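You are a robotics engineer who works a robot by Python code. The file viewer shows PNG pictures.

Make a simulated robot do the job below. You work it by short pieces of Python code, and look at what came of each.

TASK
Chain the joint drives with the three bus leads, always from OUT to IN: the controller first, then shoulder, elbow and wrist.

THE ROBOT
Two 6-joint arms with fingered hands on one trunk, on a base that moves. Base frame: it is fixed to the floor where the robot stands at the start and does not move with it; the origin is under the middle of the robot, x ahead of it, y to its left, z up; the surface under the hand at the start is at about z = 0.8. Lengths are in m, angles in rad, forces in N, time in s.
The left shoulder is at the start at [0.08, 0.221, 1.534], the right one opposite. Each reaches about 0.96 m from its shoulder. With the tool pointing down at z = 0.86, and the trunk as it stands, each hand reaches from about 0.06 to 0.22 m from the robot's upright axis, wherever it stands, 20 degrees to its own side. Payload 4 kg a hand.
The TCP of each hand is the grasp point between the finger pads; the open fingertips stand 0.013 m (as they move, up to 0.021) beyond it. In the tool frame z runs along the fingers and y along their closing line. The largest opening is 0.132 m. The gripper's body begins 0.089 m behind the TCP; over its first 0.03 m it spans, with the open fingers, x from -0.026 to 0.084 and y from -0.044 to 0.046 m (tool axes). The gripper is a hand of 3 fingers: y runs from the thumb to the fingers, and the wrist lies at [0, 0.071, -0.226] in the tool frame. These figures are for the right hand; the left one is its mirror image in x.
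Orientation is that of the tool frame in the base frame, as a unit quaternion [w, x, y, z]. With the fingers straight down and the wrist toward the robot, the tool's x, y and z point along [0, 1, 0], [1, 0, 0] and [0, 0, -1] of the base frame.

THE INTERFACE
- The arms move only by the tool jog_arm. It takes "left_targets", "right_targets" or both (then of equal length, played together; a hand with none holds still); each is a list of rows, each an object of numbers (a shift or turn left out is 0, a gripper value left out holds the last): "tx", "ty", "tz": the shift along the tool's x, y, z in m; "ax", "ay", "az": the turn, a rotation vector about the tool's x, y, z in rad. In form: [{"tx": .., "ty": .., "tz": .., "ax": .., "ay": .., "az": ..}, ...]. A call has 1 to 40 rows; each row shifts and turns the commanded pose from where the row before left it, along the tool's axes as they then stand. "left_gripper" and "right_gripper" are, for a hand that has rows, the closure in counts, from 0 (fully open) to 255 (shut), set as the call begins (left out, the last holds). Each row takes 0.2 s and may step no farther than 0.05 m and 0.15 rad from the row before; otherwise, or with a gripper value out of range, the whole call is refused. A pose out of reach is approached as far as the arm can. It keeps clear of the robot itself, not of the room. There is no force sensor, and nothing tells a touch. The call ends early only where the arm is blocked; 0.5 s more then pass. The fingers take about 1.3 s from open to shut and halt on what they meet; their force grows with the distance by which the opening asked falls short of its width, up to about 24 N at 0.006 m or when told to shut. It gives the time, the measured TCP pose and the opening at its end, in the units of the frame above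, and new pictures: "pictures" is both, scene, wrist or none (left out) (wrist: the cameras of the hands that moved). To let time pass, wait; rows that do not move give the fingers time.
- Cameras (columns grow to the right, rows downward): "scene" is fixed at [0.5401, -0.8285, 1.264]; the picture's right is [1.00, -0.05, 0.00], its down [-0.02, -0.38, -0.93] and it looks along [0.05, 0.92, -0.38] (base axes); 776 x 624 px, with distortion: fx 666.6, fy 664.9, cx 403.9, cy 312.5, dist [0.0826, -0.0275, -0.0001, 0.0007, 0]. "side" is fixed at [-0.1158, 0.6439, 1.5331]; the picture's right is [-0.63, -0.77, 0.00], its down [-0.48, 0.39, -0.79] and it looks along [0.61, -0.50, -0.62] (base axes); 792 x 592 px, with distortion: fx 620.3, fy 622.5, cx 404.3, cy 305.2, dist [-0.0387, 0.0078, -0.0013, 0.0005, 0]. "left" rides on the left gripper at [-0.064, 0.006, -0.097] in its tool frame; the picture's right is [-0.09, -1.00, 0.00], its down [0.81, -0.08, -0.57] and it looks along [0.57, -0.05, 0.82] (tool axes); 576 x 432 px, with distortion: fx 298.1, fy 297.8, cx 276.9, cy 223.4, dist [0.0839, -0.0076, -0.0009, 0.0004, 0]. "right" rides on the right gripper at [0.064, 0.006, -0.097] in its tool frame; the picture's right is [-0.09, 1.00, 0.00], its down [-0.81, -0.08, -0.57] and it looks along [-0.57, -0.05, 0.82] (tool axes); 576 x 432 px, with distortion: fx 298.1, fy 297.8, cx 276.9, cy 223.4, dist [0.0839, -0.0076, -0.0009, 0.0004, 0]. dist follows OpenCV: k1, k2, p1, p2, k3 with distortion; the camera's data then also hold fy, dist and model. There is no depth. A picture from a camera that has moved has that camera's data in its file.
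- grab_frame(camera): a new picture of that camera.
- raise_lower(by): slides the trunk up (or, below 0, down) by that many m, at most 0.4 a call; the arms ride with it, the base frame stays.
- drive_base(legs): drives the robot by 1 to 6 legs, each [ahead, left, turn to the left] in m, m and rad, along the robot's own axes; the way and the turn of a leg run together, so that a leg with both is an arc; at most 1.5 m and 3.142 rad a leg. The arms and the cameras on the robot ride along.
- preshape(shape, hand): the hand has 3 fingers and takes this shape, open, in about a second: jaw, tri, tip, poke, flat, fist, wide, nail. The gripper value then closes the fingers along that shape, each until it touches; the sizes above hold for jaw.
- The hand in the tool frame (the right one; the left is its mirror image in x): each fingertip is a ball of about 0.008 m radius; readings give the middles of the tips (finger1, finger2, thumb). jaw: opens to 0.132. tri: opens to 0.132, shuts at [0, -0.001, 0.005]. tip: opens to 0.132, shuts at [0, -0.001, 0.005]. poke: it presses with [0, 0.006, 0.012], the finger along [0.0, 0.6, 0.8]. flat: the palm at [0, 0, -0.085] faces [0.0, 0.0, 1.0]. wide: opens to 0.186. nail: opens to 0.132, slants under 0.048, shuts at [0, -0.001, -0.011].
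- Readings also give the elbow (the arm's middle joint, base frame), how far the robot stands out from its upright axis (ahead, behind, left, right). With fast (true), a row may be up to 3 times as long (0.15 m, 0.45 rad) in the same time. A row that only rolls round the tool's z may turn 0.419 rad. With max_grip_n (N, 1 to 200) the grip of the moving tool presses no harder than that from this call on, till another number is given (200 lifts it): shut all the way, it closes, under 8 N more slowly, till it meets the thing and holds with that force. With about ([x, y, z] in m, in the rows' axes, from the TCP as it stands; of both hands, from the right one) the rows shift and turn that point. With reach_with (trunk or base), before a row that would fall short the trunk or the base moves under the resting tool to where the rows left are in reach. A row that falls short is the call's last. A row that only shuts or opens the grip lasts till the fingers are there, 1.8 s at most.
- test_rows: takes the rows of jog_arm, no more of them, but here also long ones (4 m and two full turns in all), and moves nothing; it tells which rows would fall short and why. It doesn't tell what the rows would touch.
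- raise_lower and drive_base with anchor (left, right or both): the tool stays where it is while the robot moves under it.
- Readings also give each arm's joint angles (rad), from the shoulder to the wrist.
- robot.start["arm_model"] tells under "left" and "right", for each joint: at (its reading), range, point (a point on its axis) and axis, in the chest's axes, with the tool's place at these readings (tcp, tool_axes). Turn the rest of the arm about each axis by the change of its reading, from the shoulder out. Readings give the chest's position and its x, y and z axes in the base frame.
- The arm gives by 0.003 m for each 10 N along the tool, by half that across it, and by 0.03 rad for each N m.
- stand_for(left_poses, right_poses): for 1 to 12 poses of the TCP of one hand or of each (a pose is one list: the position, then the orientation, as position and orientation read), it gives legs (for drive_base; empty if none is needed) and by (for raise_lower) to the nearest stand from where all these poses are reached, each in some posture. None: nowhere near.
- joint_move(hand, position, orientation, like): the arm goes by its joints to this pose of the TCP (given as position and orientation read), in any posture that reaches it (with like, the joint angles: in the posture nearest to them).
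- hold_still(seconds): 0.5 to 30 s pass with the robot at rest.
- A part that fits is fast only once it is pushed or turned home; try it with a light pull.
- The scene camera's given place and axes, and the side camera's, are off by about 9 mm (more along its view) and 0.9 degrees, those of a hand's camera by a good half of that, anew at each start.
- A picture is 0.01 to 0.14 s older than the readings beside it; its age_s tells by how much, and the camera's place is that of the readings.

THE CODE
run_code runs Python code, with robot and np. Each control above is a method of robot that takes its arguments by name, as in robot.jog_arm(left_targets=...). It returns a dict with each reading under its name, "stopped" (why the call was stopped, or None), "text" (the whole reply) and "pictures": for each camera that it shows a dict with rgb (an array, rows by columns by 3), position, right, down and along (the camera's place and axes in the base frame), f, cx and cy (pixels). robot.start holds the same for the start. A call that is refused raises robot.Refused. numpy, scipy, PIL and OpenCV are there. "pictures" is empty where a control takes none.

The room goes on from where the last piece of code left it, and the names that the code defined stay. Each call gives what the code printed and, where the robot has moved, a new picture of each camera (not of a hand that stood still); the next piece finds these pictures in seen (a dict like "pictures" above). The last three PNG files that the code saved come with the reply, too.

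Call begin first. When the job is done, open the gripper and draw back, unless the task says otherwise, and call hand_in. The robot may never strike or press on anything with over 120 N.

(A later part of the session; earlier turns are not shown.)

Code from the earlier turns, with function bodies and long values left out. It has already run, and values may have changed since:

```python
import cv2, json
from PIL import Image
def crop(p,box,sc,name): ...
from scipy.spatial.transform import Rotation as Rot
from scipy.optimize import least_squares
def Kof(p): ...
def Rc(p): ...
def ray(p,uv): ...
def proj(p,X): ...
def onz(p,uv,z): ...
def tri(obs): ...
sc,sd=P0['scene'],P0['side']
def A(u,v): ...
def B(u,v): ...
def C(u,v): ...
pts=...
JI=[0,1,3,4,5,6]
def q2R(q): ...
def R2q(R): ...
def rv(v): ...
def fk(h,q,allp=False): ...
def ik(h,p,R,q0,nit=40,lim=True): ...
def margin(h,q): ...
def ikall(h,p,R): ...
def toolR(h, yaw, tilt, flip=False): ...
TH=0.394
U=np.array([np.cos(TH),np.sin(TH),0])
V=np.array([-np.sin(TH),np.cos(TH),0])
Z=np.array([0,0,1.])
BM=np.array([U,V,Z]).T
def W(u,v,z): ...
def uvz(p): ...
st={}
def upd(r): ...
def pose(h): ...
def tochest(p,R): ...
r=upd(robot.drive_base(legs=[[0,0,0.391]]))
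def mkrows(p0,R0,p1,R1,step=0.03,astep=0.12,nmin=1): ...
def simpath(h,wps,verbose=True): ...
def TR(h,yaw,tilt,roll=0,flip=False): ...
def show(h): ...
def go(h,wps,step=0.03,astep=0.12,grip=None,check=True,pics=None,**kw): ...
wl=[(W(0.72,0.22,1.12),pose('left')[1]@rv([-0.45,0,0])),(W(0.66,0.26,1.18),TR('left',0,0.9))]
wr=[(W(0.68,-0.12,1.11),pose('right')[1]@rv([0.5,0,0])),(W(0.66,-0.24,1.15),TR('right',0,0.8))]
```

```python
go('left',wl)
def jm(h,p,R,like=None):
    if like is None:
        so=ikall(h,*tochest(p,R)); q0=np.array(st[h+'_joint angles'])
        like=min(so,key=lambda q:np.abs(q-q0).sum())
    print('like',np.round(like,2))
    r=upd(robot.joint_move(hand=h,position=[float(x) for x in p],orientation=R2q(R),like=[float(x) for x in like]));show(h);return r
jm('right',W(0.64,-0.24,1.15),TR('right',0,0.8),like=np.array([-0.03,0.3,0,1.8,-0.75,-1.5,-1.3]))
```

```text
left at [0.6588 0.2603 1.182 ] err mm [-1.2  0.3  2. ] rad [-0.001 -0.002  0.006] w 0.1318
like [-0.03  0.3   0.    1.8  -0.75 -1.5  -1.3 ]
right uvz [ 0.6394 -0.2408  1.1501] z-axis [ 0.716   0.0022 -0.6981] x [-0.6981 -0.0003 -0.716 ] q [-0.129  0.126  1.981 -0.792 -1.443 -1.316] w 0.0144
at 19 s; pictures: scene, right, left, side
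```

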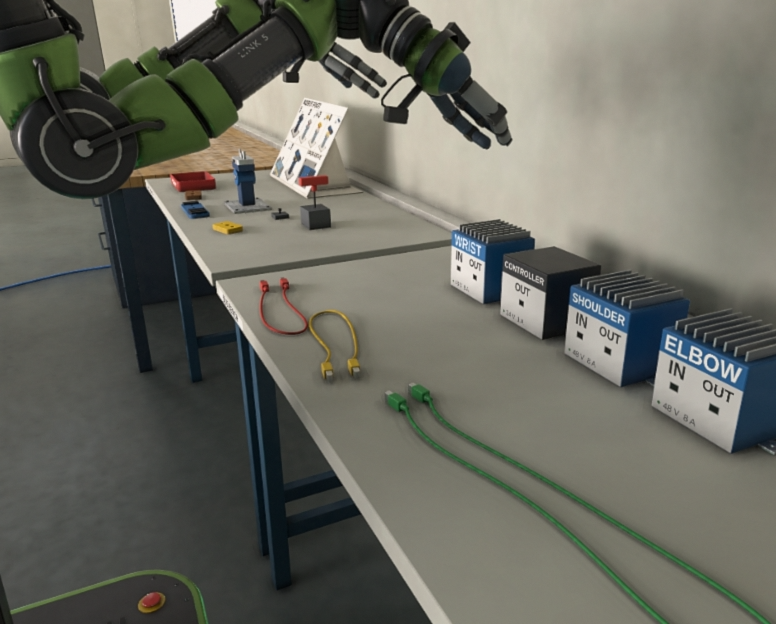

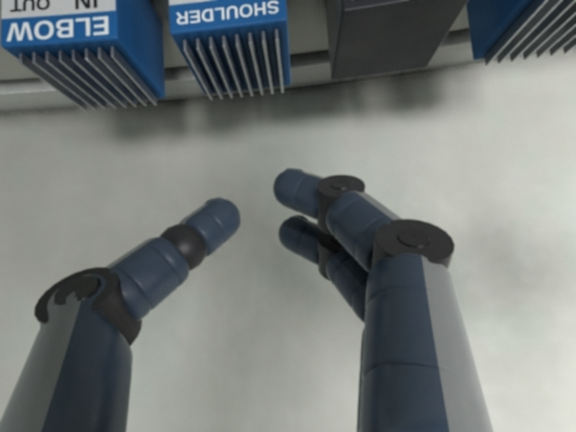

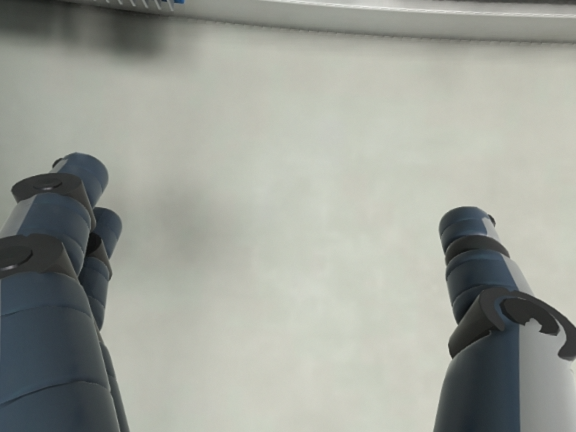

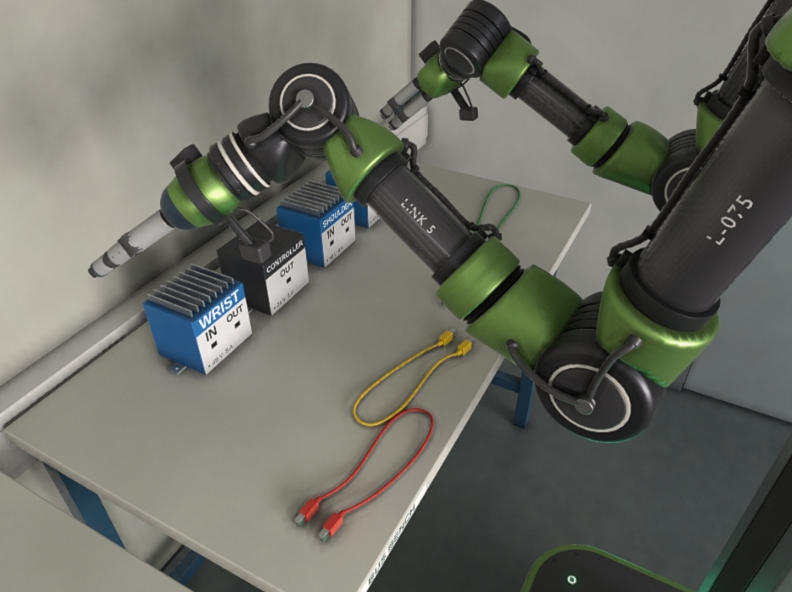

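```python
from PIL import ImageDraw
def zoom(p,c,half,scl,marks=(),tick=10,gamma=1):
    rgb=p['rgb'] if isinstance(p,dict) else p
    hx,hy=half if isinstance(half,tuple) else (half,half)
    x0,y0=int(round(c[0]-hx)),int(round(c[1]-hy))
    if gamma!=1: rgb=(255*(rgb/255.)**gamma).astype(np.uint8)
    im=Image.fromarray(rgb).crop((x0,y0,x0+2*hx,y0+2*hy)).resize((2*hx*scl,2*hy*scl),Image.BICUBIC)
    d=ImageDraw.Draw(im)
    f=lambda x,y:((x-x0+.5)*scl,(y-y0+.5)*scl)
    for x in range((x0//tick+1)*tick,x0+2*hx,tick):
        X=f(x,0)[0];d.line([X,0,X,8],fill=(255,255,0));d.text((X+2,8),str(x),fill=(255,255,0))
    for y in range((y0//tick+1)*tick,y0+2*hy,tick):
        Y=f(0,y)[1];d.line([0,Y,8,Y],fill=(255,255,0));d.text((10,Y-5),str(y),fill=(255,255,0))
    for m in marks:
        m=np.array(m)
        if m.ndim==1:
            X,Y=f(*m);d.line([X-5,Y,X+5,Y],fill=(255,0,255));d.line([X,Y-5,X,Y+5],fill=(255,0,255))
        else: d.line([f(*a) for a in m],fill=(0,255,255))
    return im
def hcat(ims,name):
    Wd=sum(i.width for i in ims);H=max(i.height for i in ims);o=Image.new('RGB',(Wd,H));x=0
    for i in ims:o.paste(i,(x,0));x+=i.width
    o.save(name)
def snap(cam):
    r=robot.grab_frame(camera=cam);p=r['pictures'][cam]
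    if cam in('left','right'): p['tcp']=pose(cam)
    return p
upd(robot.raise_lower(by=-0.18))
upd(robot.preshape(shape='jaw',hand='right'))
go('right',(W(0.745,-0.29,0.86),TR('right',0,0.6)))
p=snap('right');VS=[p]
zoom(p,(288,216),(288,216),2,tick=50).save('a.png')
print(st['text'])
```

```text
right at [ 0.7446 -0.2913  0.859 ] err mm [-0.4 -1.3 -1. ] rad [ 0.001  0.004 -0.   ] w 0.1319
t: 24.0
left_position: [0.5092, 0.4915, 1.0021]
left_orientation: [-0.086, 0.882, 0.179, 0.427]
left_grip_width: 0.1318
left_shape: jaw
left_fingertips: [[-0.012, 0.0743, 0.0038], [0.0123, 0.0739, 0.0046], [0.0001, -0.0745, 0.0039]]
left_joint angles: [-0.082, 0.147, 0.0, 1.998, -0.785, -1.372, -1.299]
left_elbow: [0.0763, 0.261, 0.9911]
right_position: [0.7994, 0.0169, 0.859]
right_orientation: [0.288, -0.187, 0.938, 0.058]
right_grip_width: 0.1319
right_shape: jaw
right_fingertips: [[0.0125, 0.0743, 0.0055], [-0.0118, 0.0737, 0.0048], [0.0003, -0.0745, 0.0042]]
right_joint angles: [-0.002, 0.433, 0.0, 1.299, -0.747, -1.243, -1.278]
right_elbow: [0.3352, -0.1, 1.0304]
right joints allow a turn about the tool's z of: [4.712, -1.222]
trunk travel left (down, up): [-0.607, 0.233]
robot x, y, heading: [-0.0035, 0.001, 0.395]
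stands out: [0.769, 0.29, 0.346, 0.377]
chest position: [0.0039, 0.0014, 1.3543]
chest axes: [[0.9235, 0.3836, -0.0029], [-0.3836, 0.9235, 0.0001], [0.0027, 0.001, 1.0]]
at 24 s; pictures: scene, right, left, side, a.png
```

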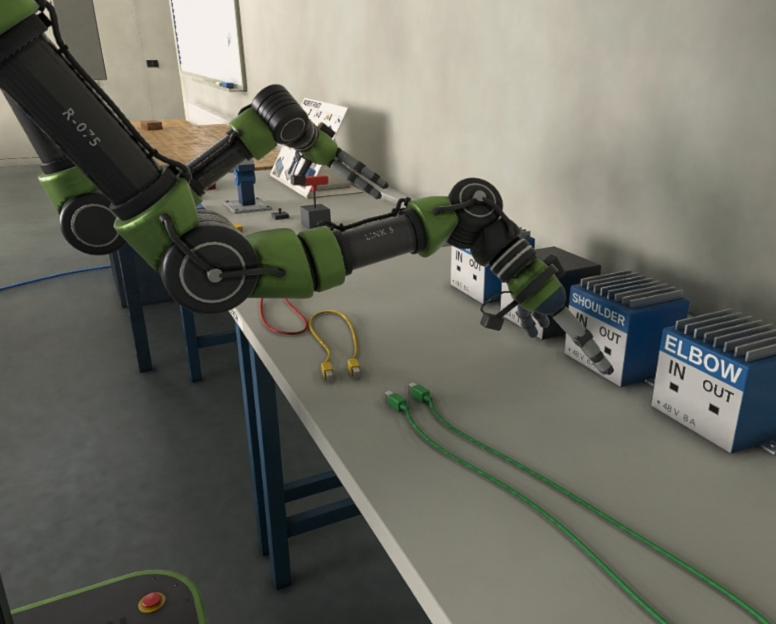

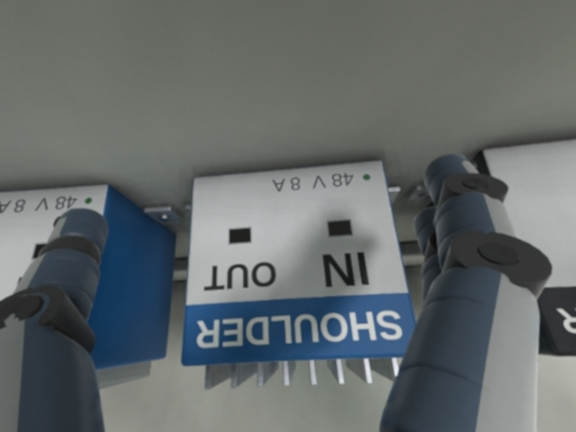

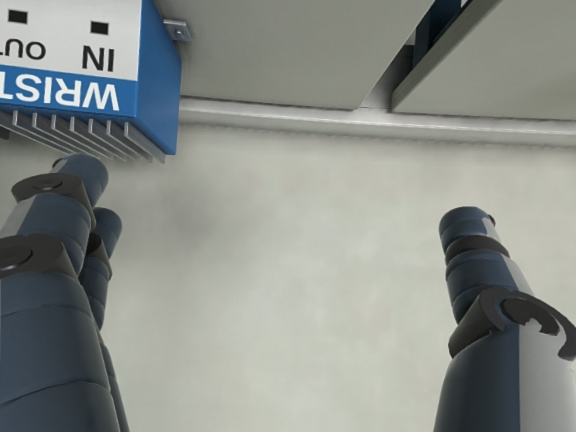

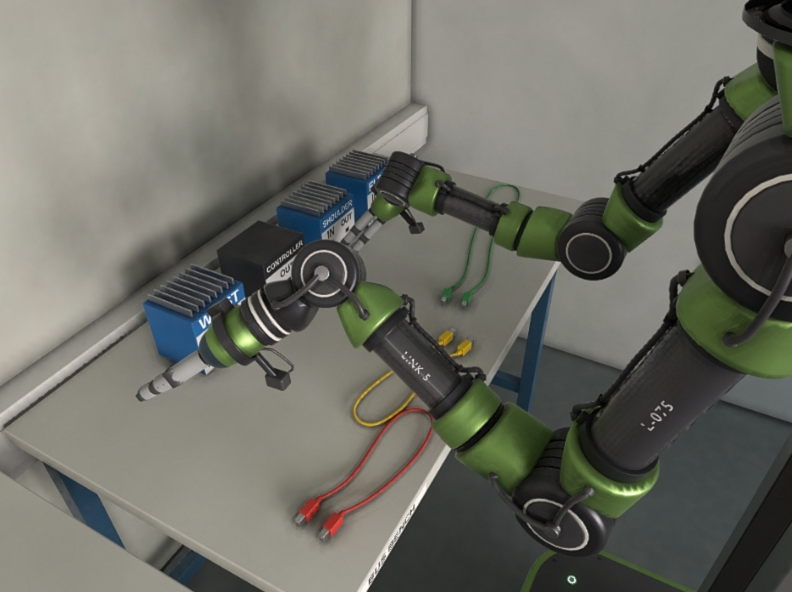

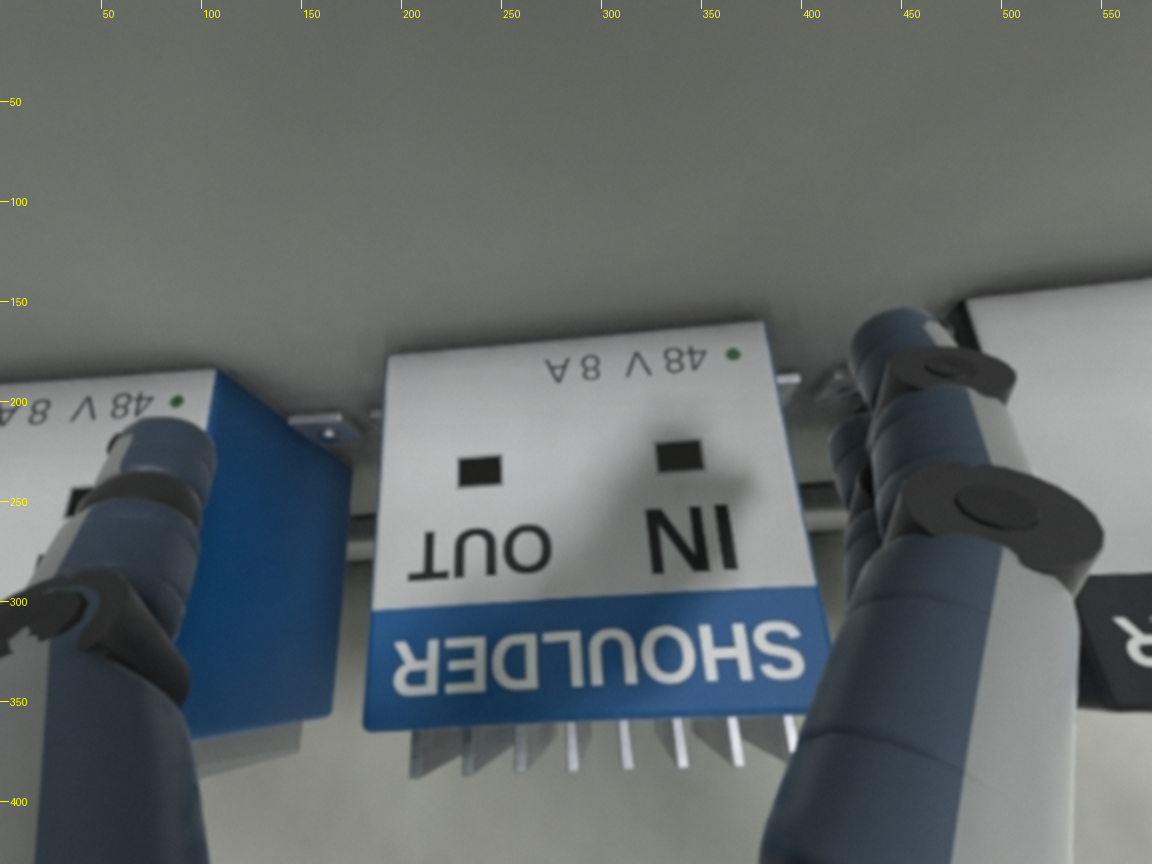

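```python
views=[(0.745,-0.11,0.86,0,0.6,0),(0.73,-0.16,0.87,0.35,0.5,0),(0.72,-0.20,0.93,0,0.3,0),(0.70,-0.25,0.89,-0.3,0.6,0),(0.745,-0.26,0.86,0,0.45,0),(0.73,-0.30,0.90,0,0.6,0.45),(0.73,-0.32,0.90,0,0.6,-0.45),(0.72,-0.38,0.87,0.4,0.55,0),(0.745,-0.47,0.86,0,0.6,0),(0.72,-0.44,0.88,-0.35,0.55,0),(0.66,-0.36,0.90,0,0.7,0),(0.75,-0.38,0.86,0,0.5,0)]
for u,v,z,yw,tl,rl in views:
    wp=(W(u,v,z),TR('right',yw,tl,rl))
    if not simpath('right',[wp],False): print('skip',u,v,z);continue
    r=go('right',wp)
    if r['stopped']:break
    upd(robot.hold_still(seconds=0.5))
    VS.append(snap('right'))
def sheet(ps,name,cols=4,scl=0.6):
    ims=[cv2.resize(p['rgb'] if isinstance(p,dict) else np.array(p),None,fx=scl,fy=scl,interpolation=cv2.INTER_AREA) for p in ps]
    while len(ims)%cols: ims.append(np.zeros_like(ims[0]))
    Image.fromarray(np.vstack([np.hstack(ims[i:i+cols]) for i in range(0,len(ims),cols)])).save(name)
sheet(VS,'a.png')
```

```text
right at [ 0.7444 -0.1092  0.8614] err mm [-0.6  0.8  1.4] rad [-0.005 -0.006 -0.001] w 0.1319
right at [ 0.7307 -0.1614  0.8689] err mm [ 0.7 -1.4 -1.1] rad [0.004 0.001 0.003] w 0.1319
right at [ 0.719  -0.1994  0.9298] err mm [-1.   0.6 -0.2] rad [ 0.003 -0.001 -0.001] w 0.1319
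right at [ 0.6991 -0.2502  0.8896] err mm [-0.9 -0.2 -0.4] rad [-0.003 -0.003  0.006] w 0.1319
right at [ 0.7459 -0.2618  0.8602] err mm [ 0.9 -1.8  0.2] rad [ 0.005 -0.005 -0.005] w 0.1319
right at [ 0.7307 -0.2996  0.901 ] err mm [0.7 0.4 1. ] rad [-0.001  0.001  0.003] w 0.1319
right at [ 0.7299 -0.3187  0.8997] err mm [-0.1  1.3 -0.3] rad [0.001 0.003 0.002] w 0.1319
right at [ 0.7209 -0.3794  0.8693] err mm [ 0.9  0.6 -0.7] rad [-0.001 -0.005 -0.003] w 0.1319
right at [ 0.7438 -0.4694  0.8611] err mm [-1.2  0.6  1.1] rad [ 0.001 -0.003  0.003] w 0.1319
right at [ 0.7198 -0.4411  0.8792] err mm [-0.2 -1.1 -0.8] rad [-0.004  0.001  0.001] w 0.1319
right at [ 0.6601 -0.3605  0.9008] err mm [ 0.1 -0.5  0.8] rad [ 0.    -0.002 -0.002] w 0.1319
right at [ 0.7489 -0.3781  0.8601] err mm [-1.1  1.9  0.1] rad [ 0.002  0.001 -0.001] w 0.1319
at 47 s; pictures: scene, right, side, a.png
```

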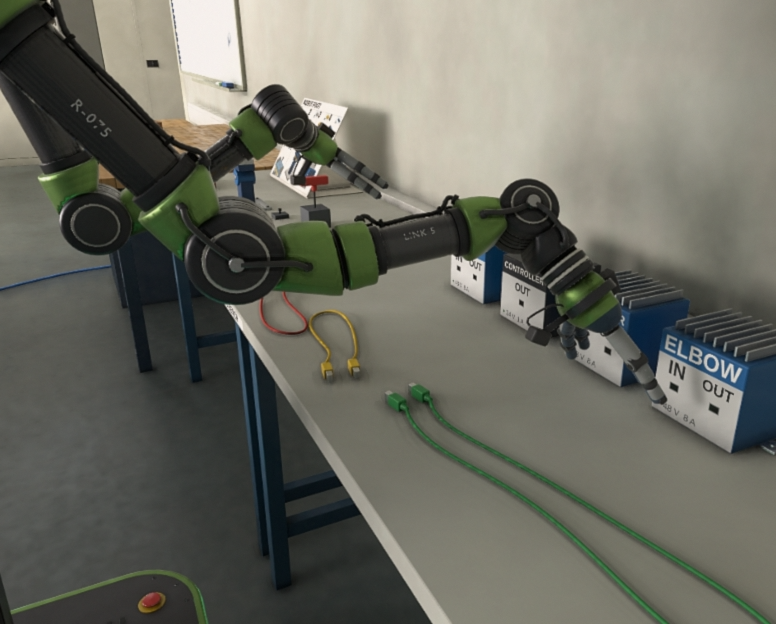

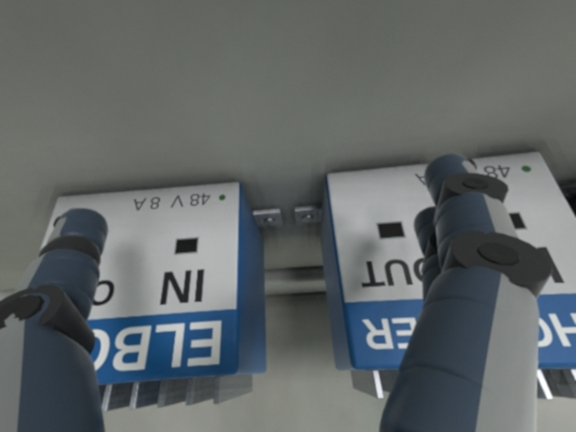

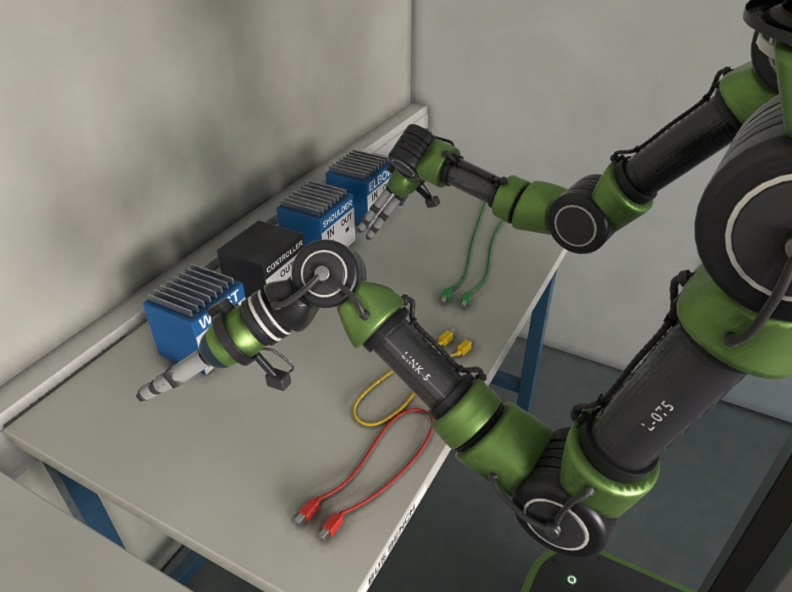

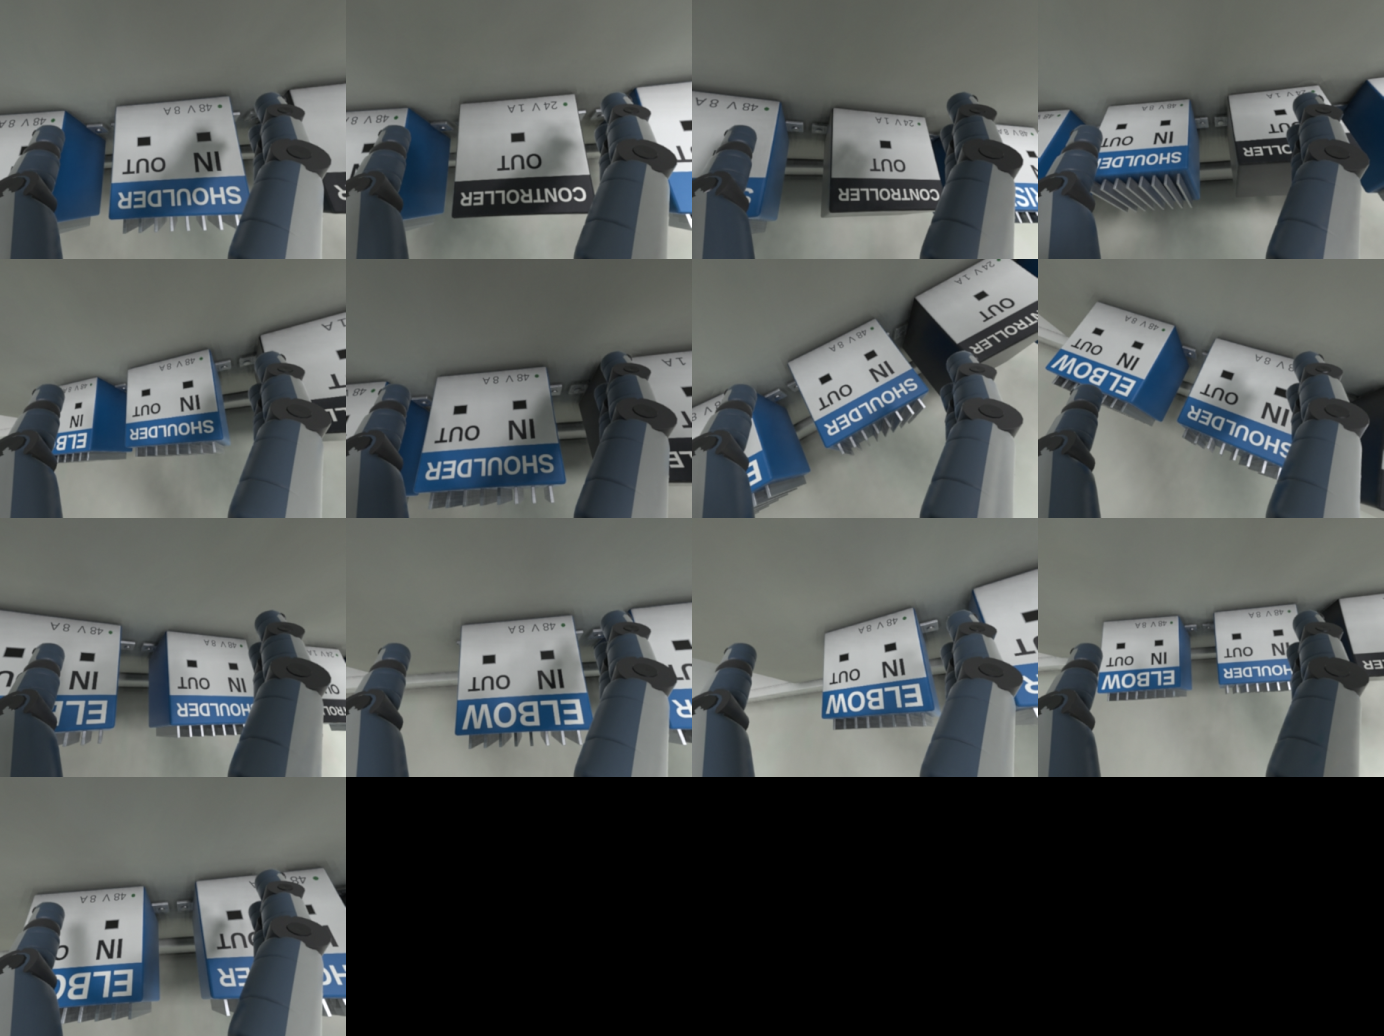

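```python
SK={k:tri([(sc,pts[k][0]),(sd,pts[k][1])])[0] for k in['wIN','wOUT','cOUT','sIN','sOUT','eIN','eOUT']}
def blobs(p):
    g=cv2.cvtColor(p['rgb'],cv2.COLOR_RGB2GRAY).astype(np.float32)
    bg=cv2.morphologyEx(g,cv2.MORPH_CLOSE,np.ones((35,35),np.uint8))
    m=((g<0.6*bg)&(bg>95)).astype(np.uint8)
    n,lab,stt,cen=cv2.connectedComponentsWithStats(m);out=[]
    for i in range(1,n):
        a=stt[i,4]
        if a<40 or a>2000:continue
        mk=(lab==i).astype(np.uint8);c=cv2.findContours(mk,cv2.RETR_EXTERNAL,cv2.CHAIN_APPROX_NONE)[0][0]
        hull=cv2.convexHull(c);hm=np.zeros_like(mk);cv2.fillConvexPoly(hm,hull,1)
        rc=cv2.minAreaRect(c)[1]
        if a/hm.sum()<0.88 or max(rc)>2.6*max(1,min(rc)):continue
        d1=cv2.dilate(mk,np.ones((5,5),np.uint8));d2=cv2.dilate(mk,np.ones((7,7),np.uint8));ring=(d2>0)&(d1==0)
        if g[ring].min()<0.75*np.median(g[ring]):continue
        wh=np.median(g[ring]);bl=np.percentile(g[mk>0],40)
        w=np.clip((wh*0.9-g)/(wh*0.9-bl*1.3),0,1)*d1;ys,xs=np.nonzero(d1)
        out.append((np.array([(w[ys,xs]*xs).sum(),(w[ys,xs]*ys).sum()])/w.sum(),w.sum()))
    return out
def match(ps,tol=22):
    ob=[]
    for i,p in enumerate(ps):
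        bs=blobs(p)
        for k,X in SK.items():
            if (X-p['position'])@p['along']<0.05:continue
            uv=proj(p,X)[0];d=np.linalg.norm(X-p['position'])
            c=[(np.linalg.norm(b[0]-uv),b[0]) for b in bs if b[1]>0.3*(298/d)**2*120e-6]
            if c:
                e,b=min(c,key=lambda t:t[0])
                if e<tol: ob.append((i,k,b))
    return ob
OB=match(VS);print(len(OB))
for k in SK:
    o=[(VS[i],b) for i,kk,b in OB if kk==k]
    if len(o)>1:
        X,e=tri(o);print(k,uvz(X),np.round(e*1000,1))
for p in VS[:4]:
    tp,tR=p['tcp'];print(tR.T@(p['position']-tp),Rot.from_matrix(tR.T@Rc(p)).as_rotvec())
```

```text
39
cOUT [ 0.8038 -0.1087  0.8438] [0.8 3.4 0.4 3.3 2.4 2.9]
sIN [ 0.803  -0.2575  0.8454] [1.1 0.8 1.2 1.  2.6 1.6 1.4 1.1]
sOUT [ 0.8069 -0.3175  0.8442] [1.5 1.1 2.  1.5 3.5 3.3 1.3 1.6 3.9 1.4 0.9]
eIN [ 0.807  -0.4368  0.8452] [1.2 2.4 3.3 1.6 3.1 0.7 0.3]
eOUT [ 0.8085 -0.4961  0.8451] [2.  4.2 1.6 3.6 0.4]
[ 0.0634  0.008  -0.0972] [-0.4609 -0.5079  1.6062]
[ 0.0643  0.0057 -0.0941] [-0.4637 -0.5087  1.6055]
[ 0.0627  0.0078 -0.0974] [-0.4638 -0.5083  1.6054]
[ 0.0634  0.0049 -0.0974] [-0.4629 -0.5089  1.605 ]
at 47 s; pictures: none, as the robot has not moved
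```

```python
r=robot.grab_frame(camera='right');print(r.keys(),r['text'][:600])
print(r['pictures']['right']['position'],VS[-1]['position'],seen['right']['position'])
D=np.array([np.r_[p['tcp'][1].T@(p['position']-p['tcp'][0]),Rot.from_matrix(p['tcp'][1].T@Rc(p)).as_rotvec()] for p in VS]);print(D.mean(0),D.std(0))
def withpose(p,pos,R):
    q=dict(p);q['position']=pos;q['right'],q['down'],q['along']=R.T;return q
def orth(R):
    u,_,vt=np.linalg.svd(R);return u@vt
def BA(ps,ob,mode,sp=0.001,sr=0.002):
    ks=sorted({k for _,k,_ in ob});n=len(ps)
    def cams(x):
        out=[]
        for i,p in enumerate(ps):
            if mode=='cam': pos,R=p['position'],orth(Rc(p))
            else: tp,tR=p['tcp'];pos,R=tp+tR@D.mean(0)[:3],tR@rv(D.mean(0)[3:])
            d=x[6+3*len(ks)+6*i:][:6]
            out.append(withpose(p,pos+R@x[:3]+d[:3],rv(d[3:])@R@rv(x[3:6])))
        return out
    def f(x):
        cs=cams(x);X={k:x[6+3*j:9+3*j] for j,k in enumerate(ks)}
        e=[(proj(cs[i],X[k])[0]-b)/0.3 for i,k,b in ob]
        d=x[6+3*len(ks):].reshape(-1,6)
        return np.r_[np.ravel(e),x[:3]/0.004,x[3:6]/0.008,(d[:,:3]/sp).ravel(),(d[:,3:]/sr).ravel()]
    x0=np.r_[np.zeros(6),np.ravel([SK[k] for k in ks]),np.zeros(6*n)]
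    so=least_squares(f,x0,x_scale=0.001);x=so.x
    cov=np.sqrt(np.diag(np.linalg.inv(so.jac.T@so.jac)))
    d=x[6+3*len(ks):].reshape(-1,6)
    print(mode,'cost',so.cost,'mount',x[:6],'+-',cov[:6],'pose dev',d.std(0))
    for j,k in enumerate(ks):print(k,uvz(x[6+3*j:9+3*j]),cov[6+3*j:9+3*j])
    return x[:6],{k:x[6+3*j:9+3*j] for j,k in enumerate(ks)}
a=BA(VS,OB,'cam');b=BA(VS,OB,'tcp')
```

```text
dict_keys(['stopped', 'text', 'taken', 'pictures']) taken
[ 0.7405 -0.0956  0.9144] [ 0.7405 -0.0956  0.9144] [ 0.7405 -0.0956  0.9144]
[ 0.064   0.0065 -0.0964 -0.4636 -0.5079  1.6063] [0.0008 0.001  0.001  0.001  0.0012 0.0012]
cam cost 87.75240049094953 mount [ 0.0053 -0.0028 -0.007  -0.0051 -0.0031 -0.0005] +- [0.0013 0.0015 0.0014 0.0032 0.004  0.0028] pose dev [0.0012 0.0008 0.0011 0.0014 0.0007 0.0018]
cOUT [ 0.7981 -0.1034  0.8458] [0.0016 0.0015 0.0016]
eIN [ 0.8036 -0.4325  0.8448] [0.0017 0.0013 0.0016]
eOUT [ 0.8045 -0.4927  0.8446] [0.0022 0.0013 0.0017]
sIN [ 0.8002 -0.2515  0.8456] [0.0015 0.0013 0.0015]
sOUT [ 0.8028 -0.3124  0.8446] [0.0014 0.0013 0.0015]
wIN [23.0683 38.1622 -9.3368] [1204705.6313 8960693.1688 2101451.6549]
wOUT [ 67.0864  56.8539 -22.2867] [3938406.3565 7786925.2981 2312173.7112]
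code12:26: RuntimeWarning: invalid value encountered in sqrt
  cov=np.sqrt(np.diag(np.linalg.inv(so.jac.T@so.jac)))
tcp cost 83.72828540414105 mount [ 0.0058 -0.0021 -0.006  -0.0049 -0.0047 -0.0013] +- [0.0013 0.0015 0.0014 0.0032 0.004  0.0028] pose dev [0.0013 0.0007 0.0008 0.0014 0.0007 0.0022]
cOUT [ 0.7997 -0.1033  0.8454] [0.0016 0.0015 0.0016]
eIN [ 0.8036 -0.4319  0.8456] [0.0017 0.0013 0.0016]
eOUT [ 0.8042 -0.4915  0.8456] [0.0022 0.0013 0.0017]
sIN [ 0.8014 -0.2517  0.8457] [0.0015 0.0013 0.0015]
sOUT [ 0.8037 -0.3126  0.8449] [0.0014 0.0013 0.0015]
wIN [-12.5879 -22.6997   6.9556] [nan nan nan]
wOUT [-8.415  -7.8268  4.0823] [ 83938.6205 165361.5108  49533.1969]
at 47 s; pictures: none, as the robot has not moved
```

```python
GV=[]
for u,v,z,yw,tl in [(0.60,-0.30,0.90,0,0.35),(0.56,-0.27,0.87,0.6,0.4),(0.52,-0.24,0.86,1.2,0.4)]:
    wp=(W(u,v,z),TR('right',yw,tl))
    if not simpath('right',[wp],True): print('skip',u,v,z);continue
    r=go('right',wp)
    if r['stopped']:break
    upd(robot.hold_still(seconds=0.5))
    GV.append(snap('right'))
sheet(GV,'a.png',3,0.9)
```

```text
q [ 0.02  0.22  1.79 -0.69 -1.63 -1.65] margin 0.37 err 0.0000
right at [ 0.6027 -0.3015  0.9002] err mm [ 2.7 -1.5  0.2] rad [ 0.003 -0.003  0.003] w 0.1319
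  q [ 0.1   0.01  1.96 -0.32 -1.25 -2.14] margin 0.43 err 0.0000
right at [ 0.5582 -0.2705  0.8689] err mm [-1.8 -0.5 -1.1] rad [ 0.003  0.004 -0.002] w 0.1319
  q [ 0.21 -0.05  1.99  0.21 -1.19 -2.84] margin 0.17 err 0.0000
right at [ 0.5206 -0.2402  0.8594] err mm [ 0.6 -0.2 -0.6] rad [-0.005 -0.001  0.004] w 0.1319
at 54 s; pictures: scene, right, side, a.png
```

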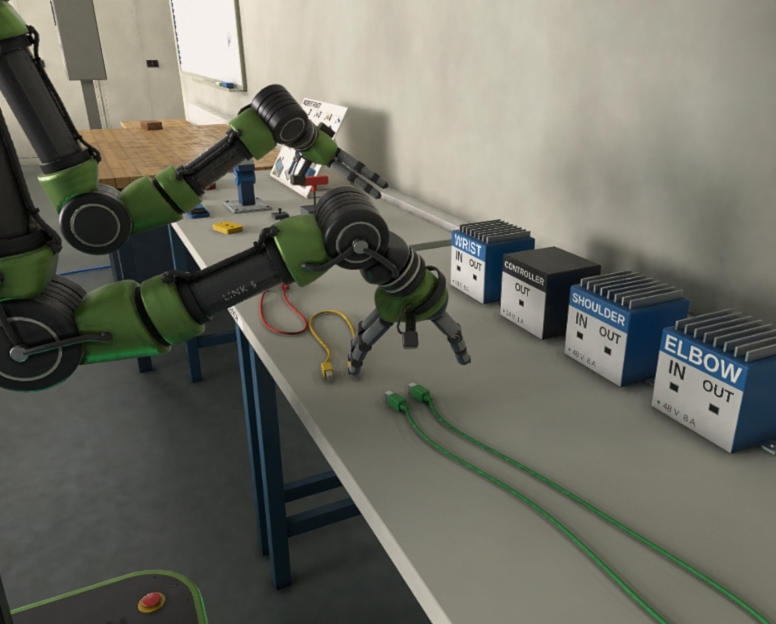

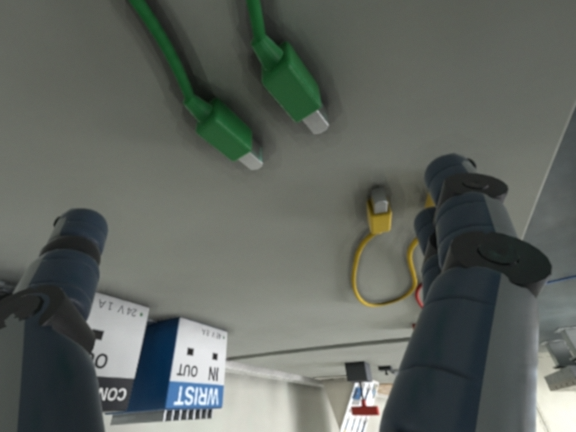

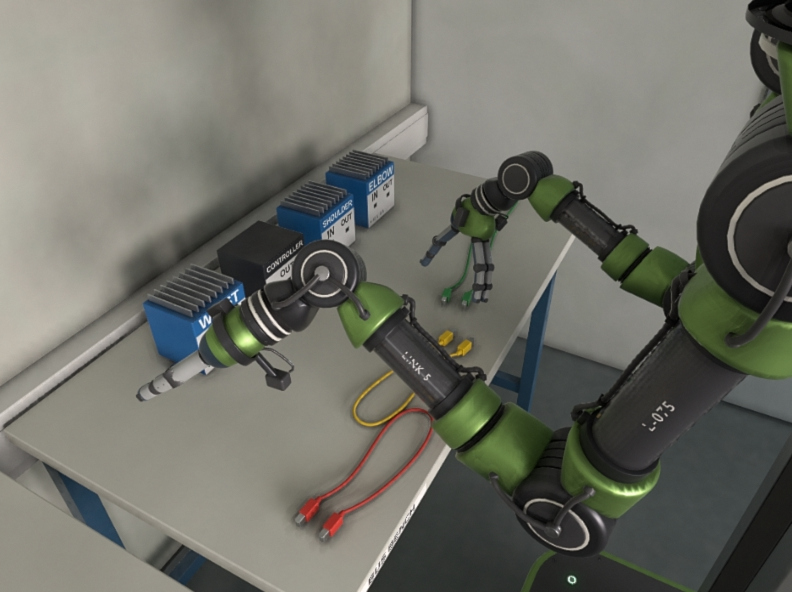

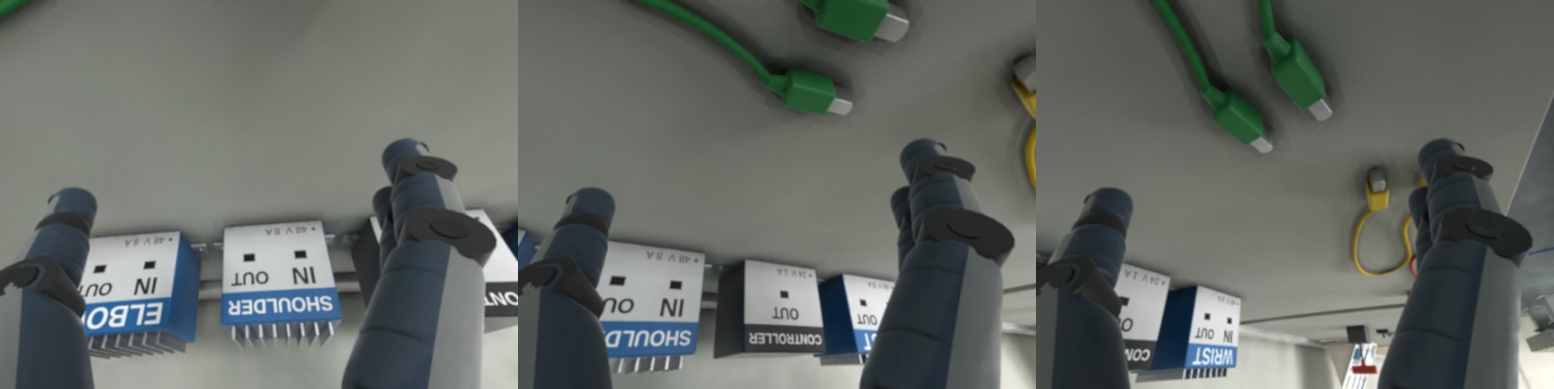

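```python
zoom(GV[2],(260,100),(90,80),7,gamma=0.7).save('a.png')
zoom(GV[1],(360,70),(95,70),7,gamma=0.7).save('b.png')
hcat([zoom(GV[2],(380,210),35,12,gamma=0.7),zoom(GV[1],(550,95),(26,35),12,gamma=0.7)],'c.png')
```

```text
at 54 s; pictures: a.png, b.png, c.png
```

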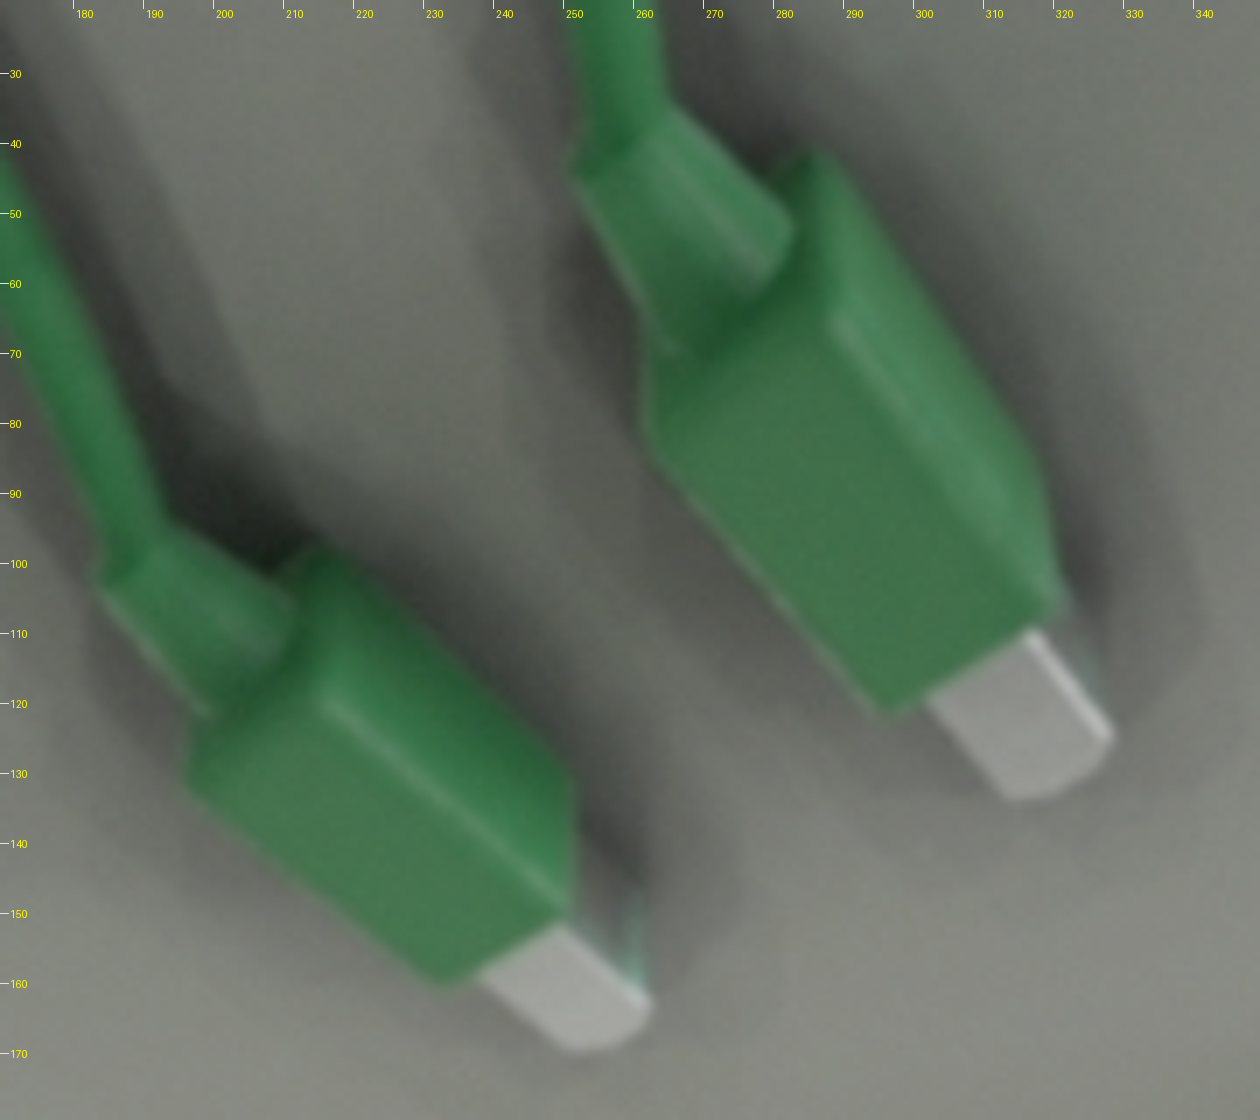

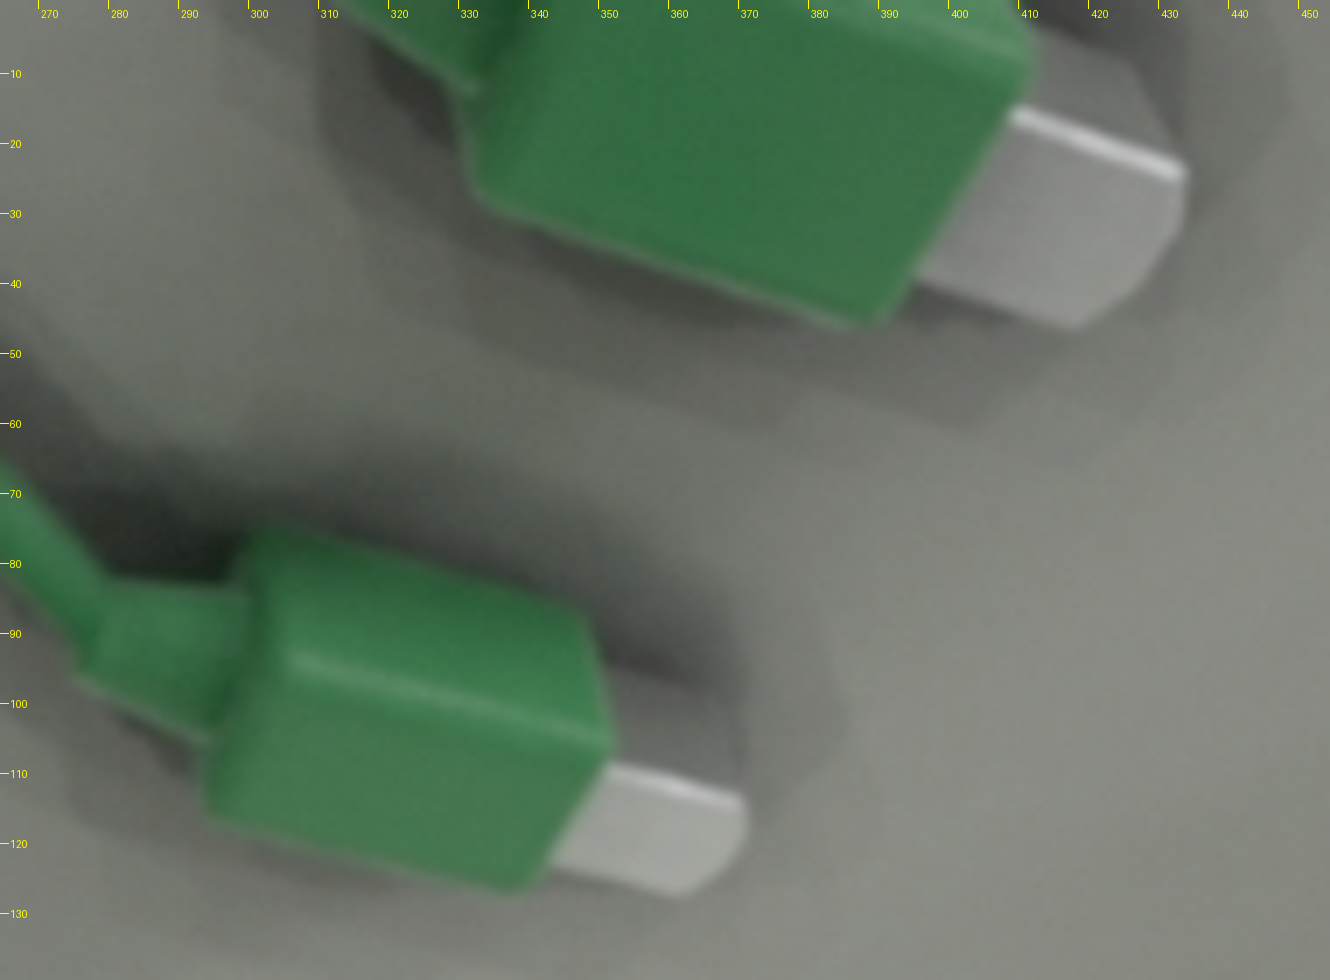

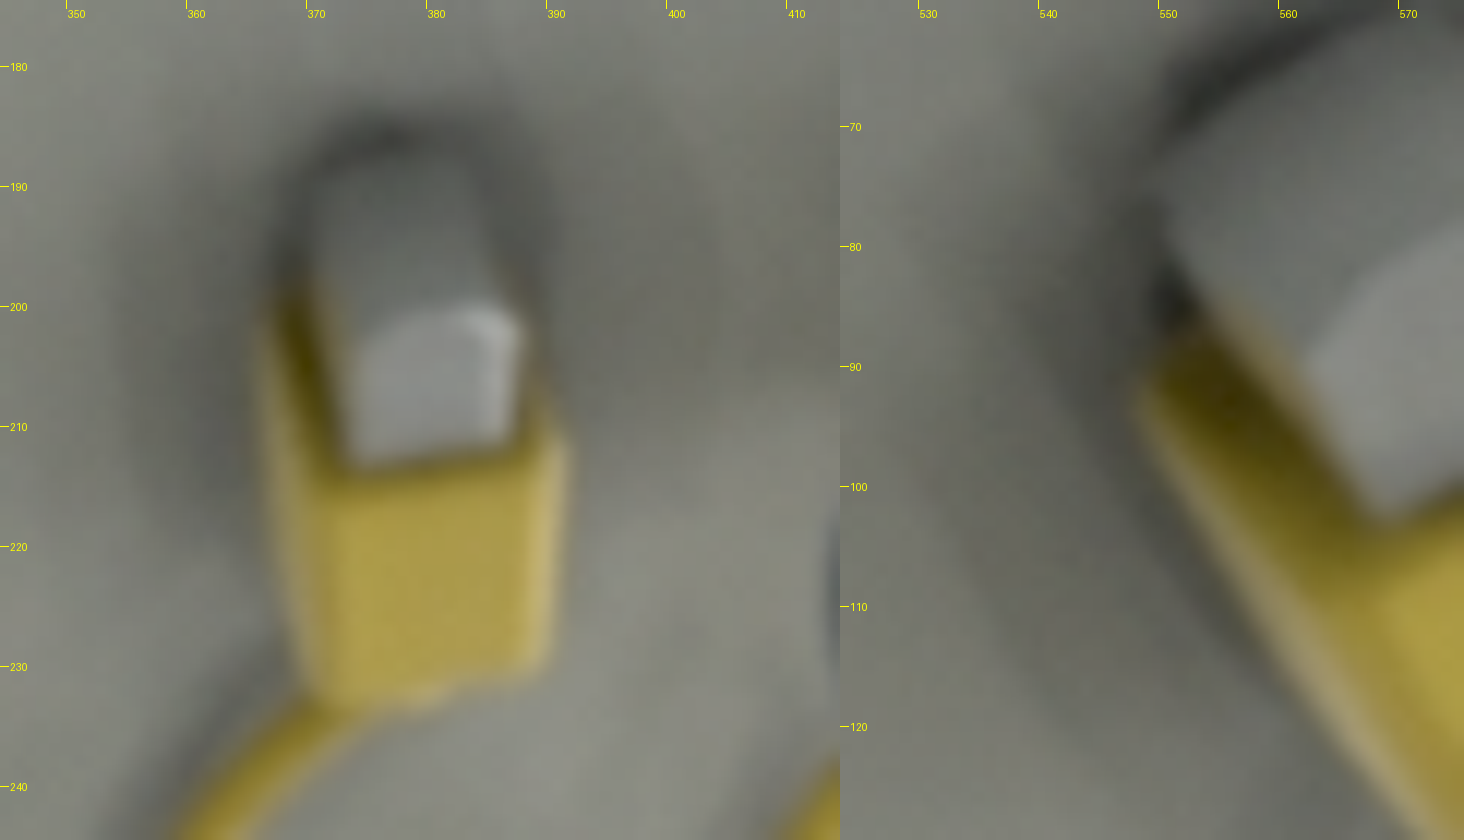

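```python
SV={'wIN':0.105,'wOUT':0.045,'cOUT':-0.105,'sIN':-0.255,'sOUT':-0.315,'eIN':-0.435,'eOUT':-0.495}
SK={k:W(0.803,v,0.845) for k,v in SV.items()}
MT={'right':a[0].copy(),'left':np.zeros(6)}
def cal(p,h):
    R=orth(Rc(p));return withpose(p,p['position']+R@MT[h][:3],R@rv(MT[h][3:]))
def BA2(ps,ob,h,sp=0.0008,sr=0.0015,fix=None):
    n=len(ps)
    def unpack(x):
        g=x[6:11];d=np.array([-np.sin(g[3]),np.cos(g[3]),0])
        return {k:W(0.803+g[0],-0.2+g[1],0.845+g[2])+BM@d*(v+0.2)*(1+g[4]) for k,v in SV.items()}
    def res(x):
        X=unpack(x);d=x[11:].reshape(-1,6);cs=[]
        for i,p in enumerate(ps):
            R=orth(Rc(p));cs.append(withpose(p,p['position']+R@x[:3]+d[i,:3],rv(d[i,3:])@R@rv(x[3:6])))
        return np.array([(proj(cs[i],X[k])[0]-b) for i,k,b in ob])
    def f(x):
        d=x[11:].reshape(-1,6)
        return np.r_[res(x).ravel()/0.3,x[:3]/0.004,x[3:6]/0.008,(d[:,:3]/sp).ravel(),(d[:,3:]/sr).ravel(),x[10]/0.003]
    so=least_squares(f,np.zeros(11+6*n),x_scale=0.001,loss='soft_l1',f_scale=2);x=so.x
    cov=np.sqrt(np.diag(np.linalg.inv(so.jac.T@so.jac)));e=res(x);d=x[11:].reshape(-1,6)
    print('cost',so.cost,'mount',x[:6],'+-',cov[:6],'\n g',x[6:11],cov[6:11],'dev',d.std(0))
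    print([(ob[i][0],ob[i][1],np.round(e[i],1).tolist()) for i in range(len(ob)) if np.abs(e[i]).max()>0.6])
    return x[:6],unpack(x)
AV=VS+GV
OB=match([cal(p,'right') for p in AV],tol=9);print(len(OB))
m,SKn=BA2(AV,OB,'right')
```

```text
40
cost 39.39408790988942 mount [ 0.0037 -0.002  -0.0083 -0.0002  0.0035 -0.0003] +- [0.0012 0.0012 0.0011 0.0023 0.0026 0.0013] 
 g [-0.0034  0.0026  0.0002  0.0092 -0.0005] [0.0011 0.0012 0.0013 0.0026 0.0019] dev [0.0009 0.0004 0.0008 0.0007 0.0003 0.0005]
[(4, 'sIN', [-0.6, -0.1]), (5, 'sIN', [-0.6, -0.1])]
at 54 s; pictures: none, as the robot has not moved
```

```python
MT['right']=m;SK=SKn
g1,g2=cal(GV[1],'right'),cal(GV[2],'right')
pp={'top back L':((293.5,115.5),(196,131)),'top front L':((339,127.5),(233.5,161)),'top front R':((352.5,106),(251,150)),'top back R':((305,92),(215,119)),'bot front R':((348.5,88),(251.5,131)),'bot back R':((302,74),(215,97)),'nose top L':((361.5,127.5),(250,169.5)),'nose top R':((371,113.5),(262.5,162)),'nose bot R':((369,99),(261,146)),'relief end':((278,89),(188,99))}
for k,(a1,a2) in pp.items():
    X,e=tri([(g1,a1),(g2,a2)]);print(k,uvz(X),np.round(e*1000,1))
def circ(p,X,rad):
    d=X-p['position'];d/=np.linalg.norm(d);a=np.cross(d,[0.1,0.2,1]);a/=np.linalg.norm(a);b=np.cross(d,a)
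    return proj(p,[X+rad*(np.cos(t)*a+np.sin(t)*b) for t in np.linspace(0,2*np.pi,30)])
MR=D.mean(0)
def toolcam(p,h):
    # camera in the tool frame
    pos=np.array([0.064 if h=='right' else -0.064,0.006,-0.097]);R=rv(MRH[h])
    return cal(withpose(p,pos,R),h)
MRH={'right':MR[3:]}
tc=toolcam(GV[2],'right')
zoom(GV[2],(288,216),(288,116),2,marks=[circ(tc,np.array(t),0.008) for t in [[0.012,0.074,0.005],[-0.012,0.074,0.005],[0,-0.0745,0.004]]],tick=50).save('a.png')
```

```text
top back L [ 0.5396 -0.2651  0.8241] [0.6 0.6]
top front L [ 0.5356 -0.242   0.8236] [0.5 0.5]
top front R [ 0.5248 -0.2432  0.8222] [0.7 0.7]
top back R [ 0.5273 -0.2677  0.8258] [1. 1.]
bot front R [ 0.5255 -0.2417  0.8072] [0.7 0.7]
bot back R [ 0.5315 -0.2642  0.8046] [1. 1.]
nose top L [ 0.5338 -0.2286  0.8189] [0.8 0.8]
nose top R [ 0.5255 -0.2303  0.8187] [0.6 0.6]
nose bot R [ 0.5323 -0.2181  0.7922] [0.9 0.9]
relief end [ 0.5364 -0.2748  0.8163] [0.9 0.9]
at 54 s; pictures: a.png
```

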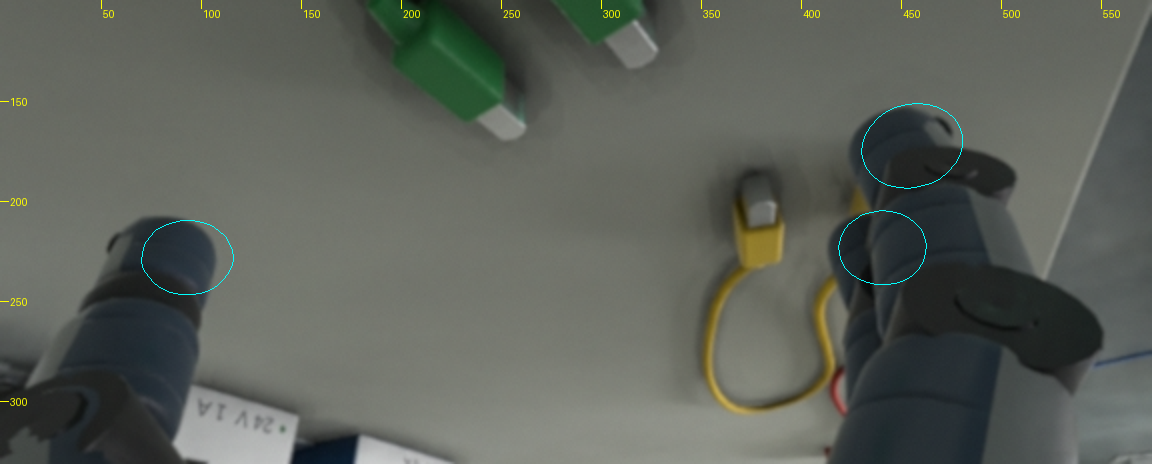

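```python
go('right',(W(0.62,-0.22,0.90),TR('right',0.5,0.2)))
FV=[]
for g in(0,80,150,200,228):
    r=upd(robot.jog_arm(right_targets=[{}],right_gripper=g));upd(robot.hold_still(seconds=0.5))
    p=snap('right');p['tips']=np.array(st['right_fingertips']);FV.append(p);print(g,st['right_grip_width'],st['right_fingertips'])
ims=[]
for p in FV:
    tc=toolcam(p,'right');ims.append(zoom(p,(270,205),(230,60),3,marks=[circ(tc,t,0.008) for t in p['tips']],tick=20,gamma=0.7))
sheet(ims[1:],'a.png',1,1)
```

```text
right at [ 0.6198 -0.2179  0.9002] err mm [-0.2  2.1  0.2] rad [ 0.006  0.001 -0.002] w 0.1319
0 0.1319 [[0.0125, 0.0743, 0.0055], [-0.0118, 0.0737, 0.0048], [0.0003, -0.0745, 0.0042]]
80 0.0884 [[0.0125, 0.0535, 0.0041], [-0.012, 0.0536, 0.0045], [-0.0004, -0.0542, 0.0043]]
150 0.0538 [[0.0122, 0.0355, 0.0065], [-0.0128, 0.0344, 0.0057], [-0.0007, -0.0365, 0.0038]]
200 0.0268 [[0.0114, 0.0225, 0.0059], [-0.0121, 0.0213, 0.0053], [-0.0006, -0.023, 0.0039]]
228 0.014 [[0.0121, 0.0156, 0.0057], [-0.0124, 0.0146, 0.0055], [-0.0001, -0.0155, 0.0035]]
at 64 s; pictures: scene, right, side, a.png
```

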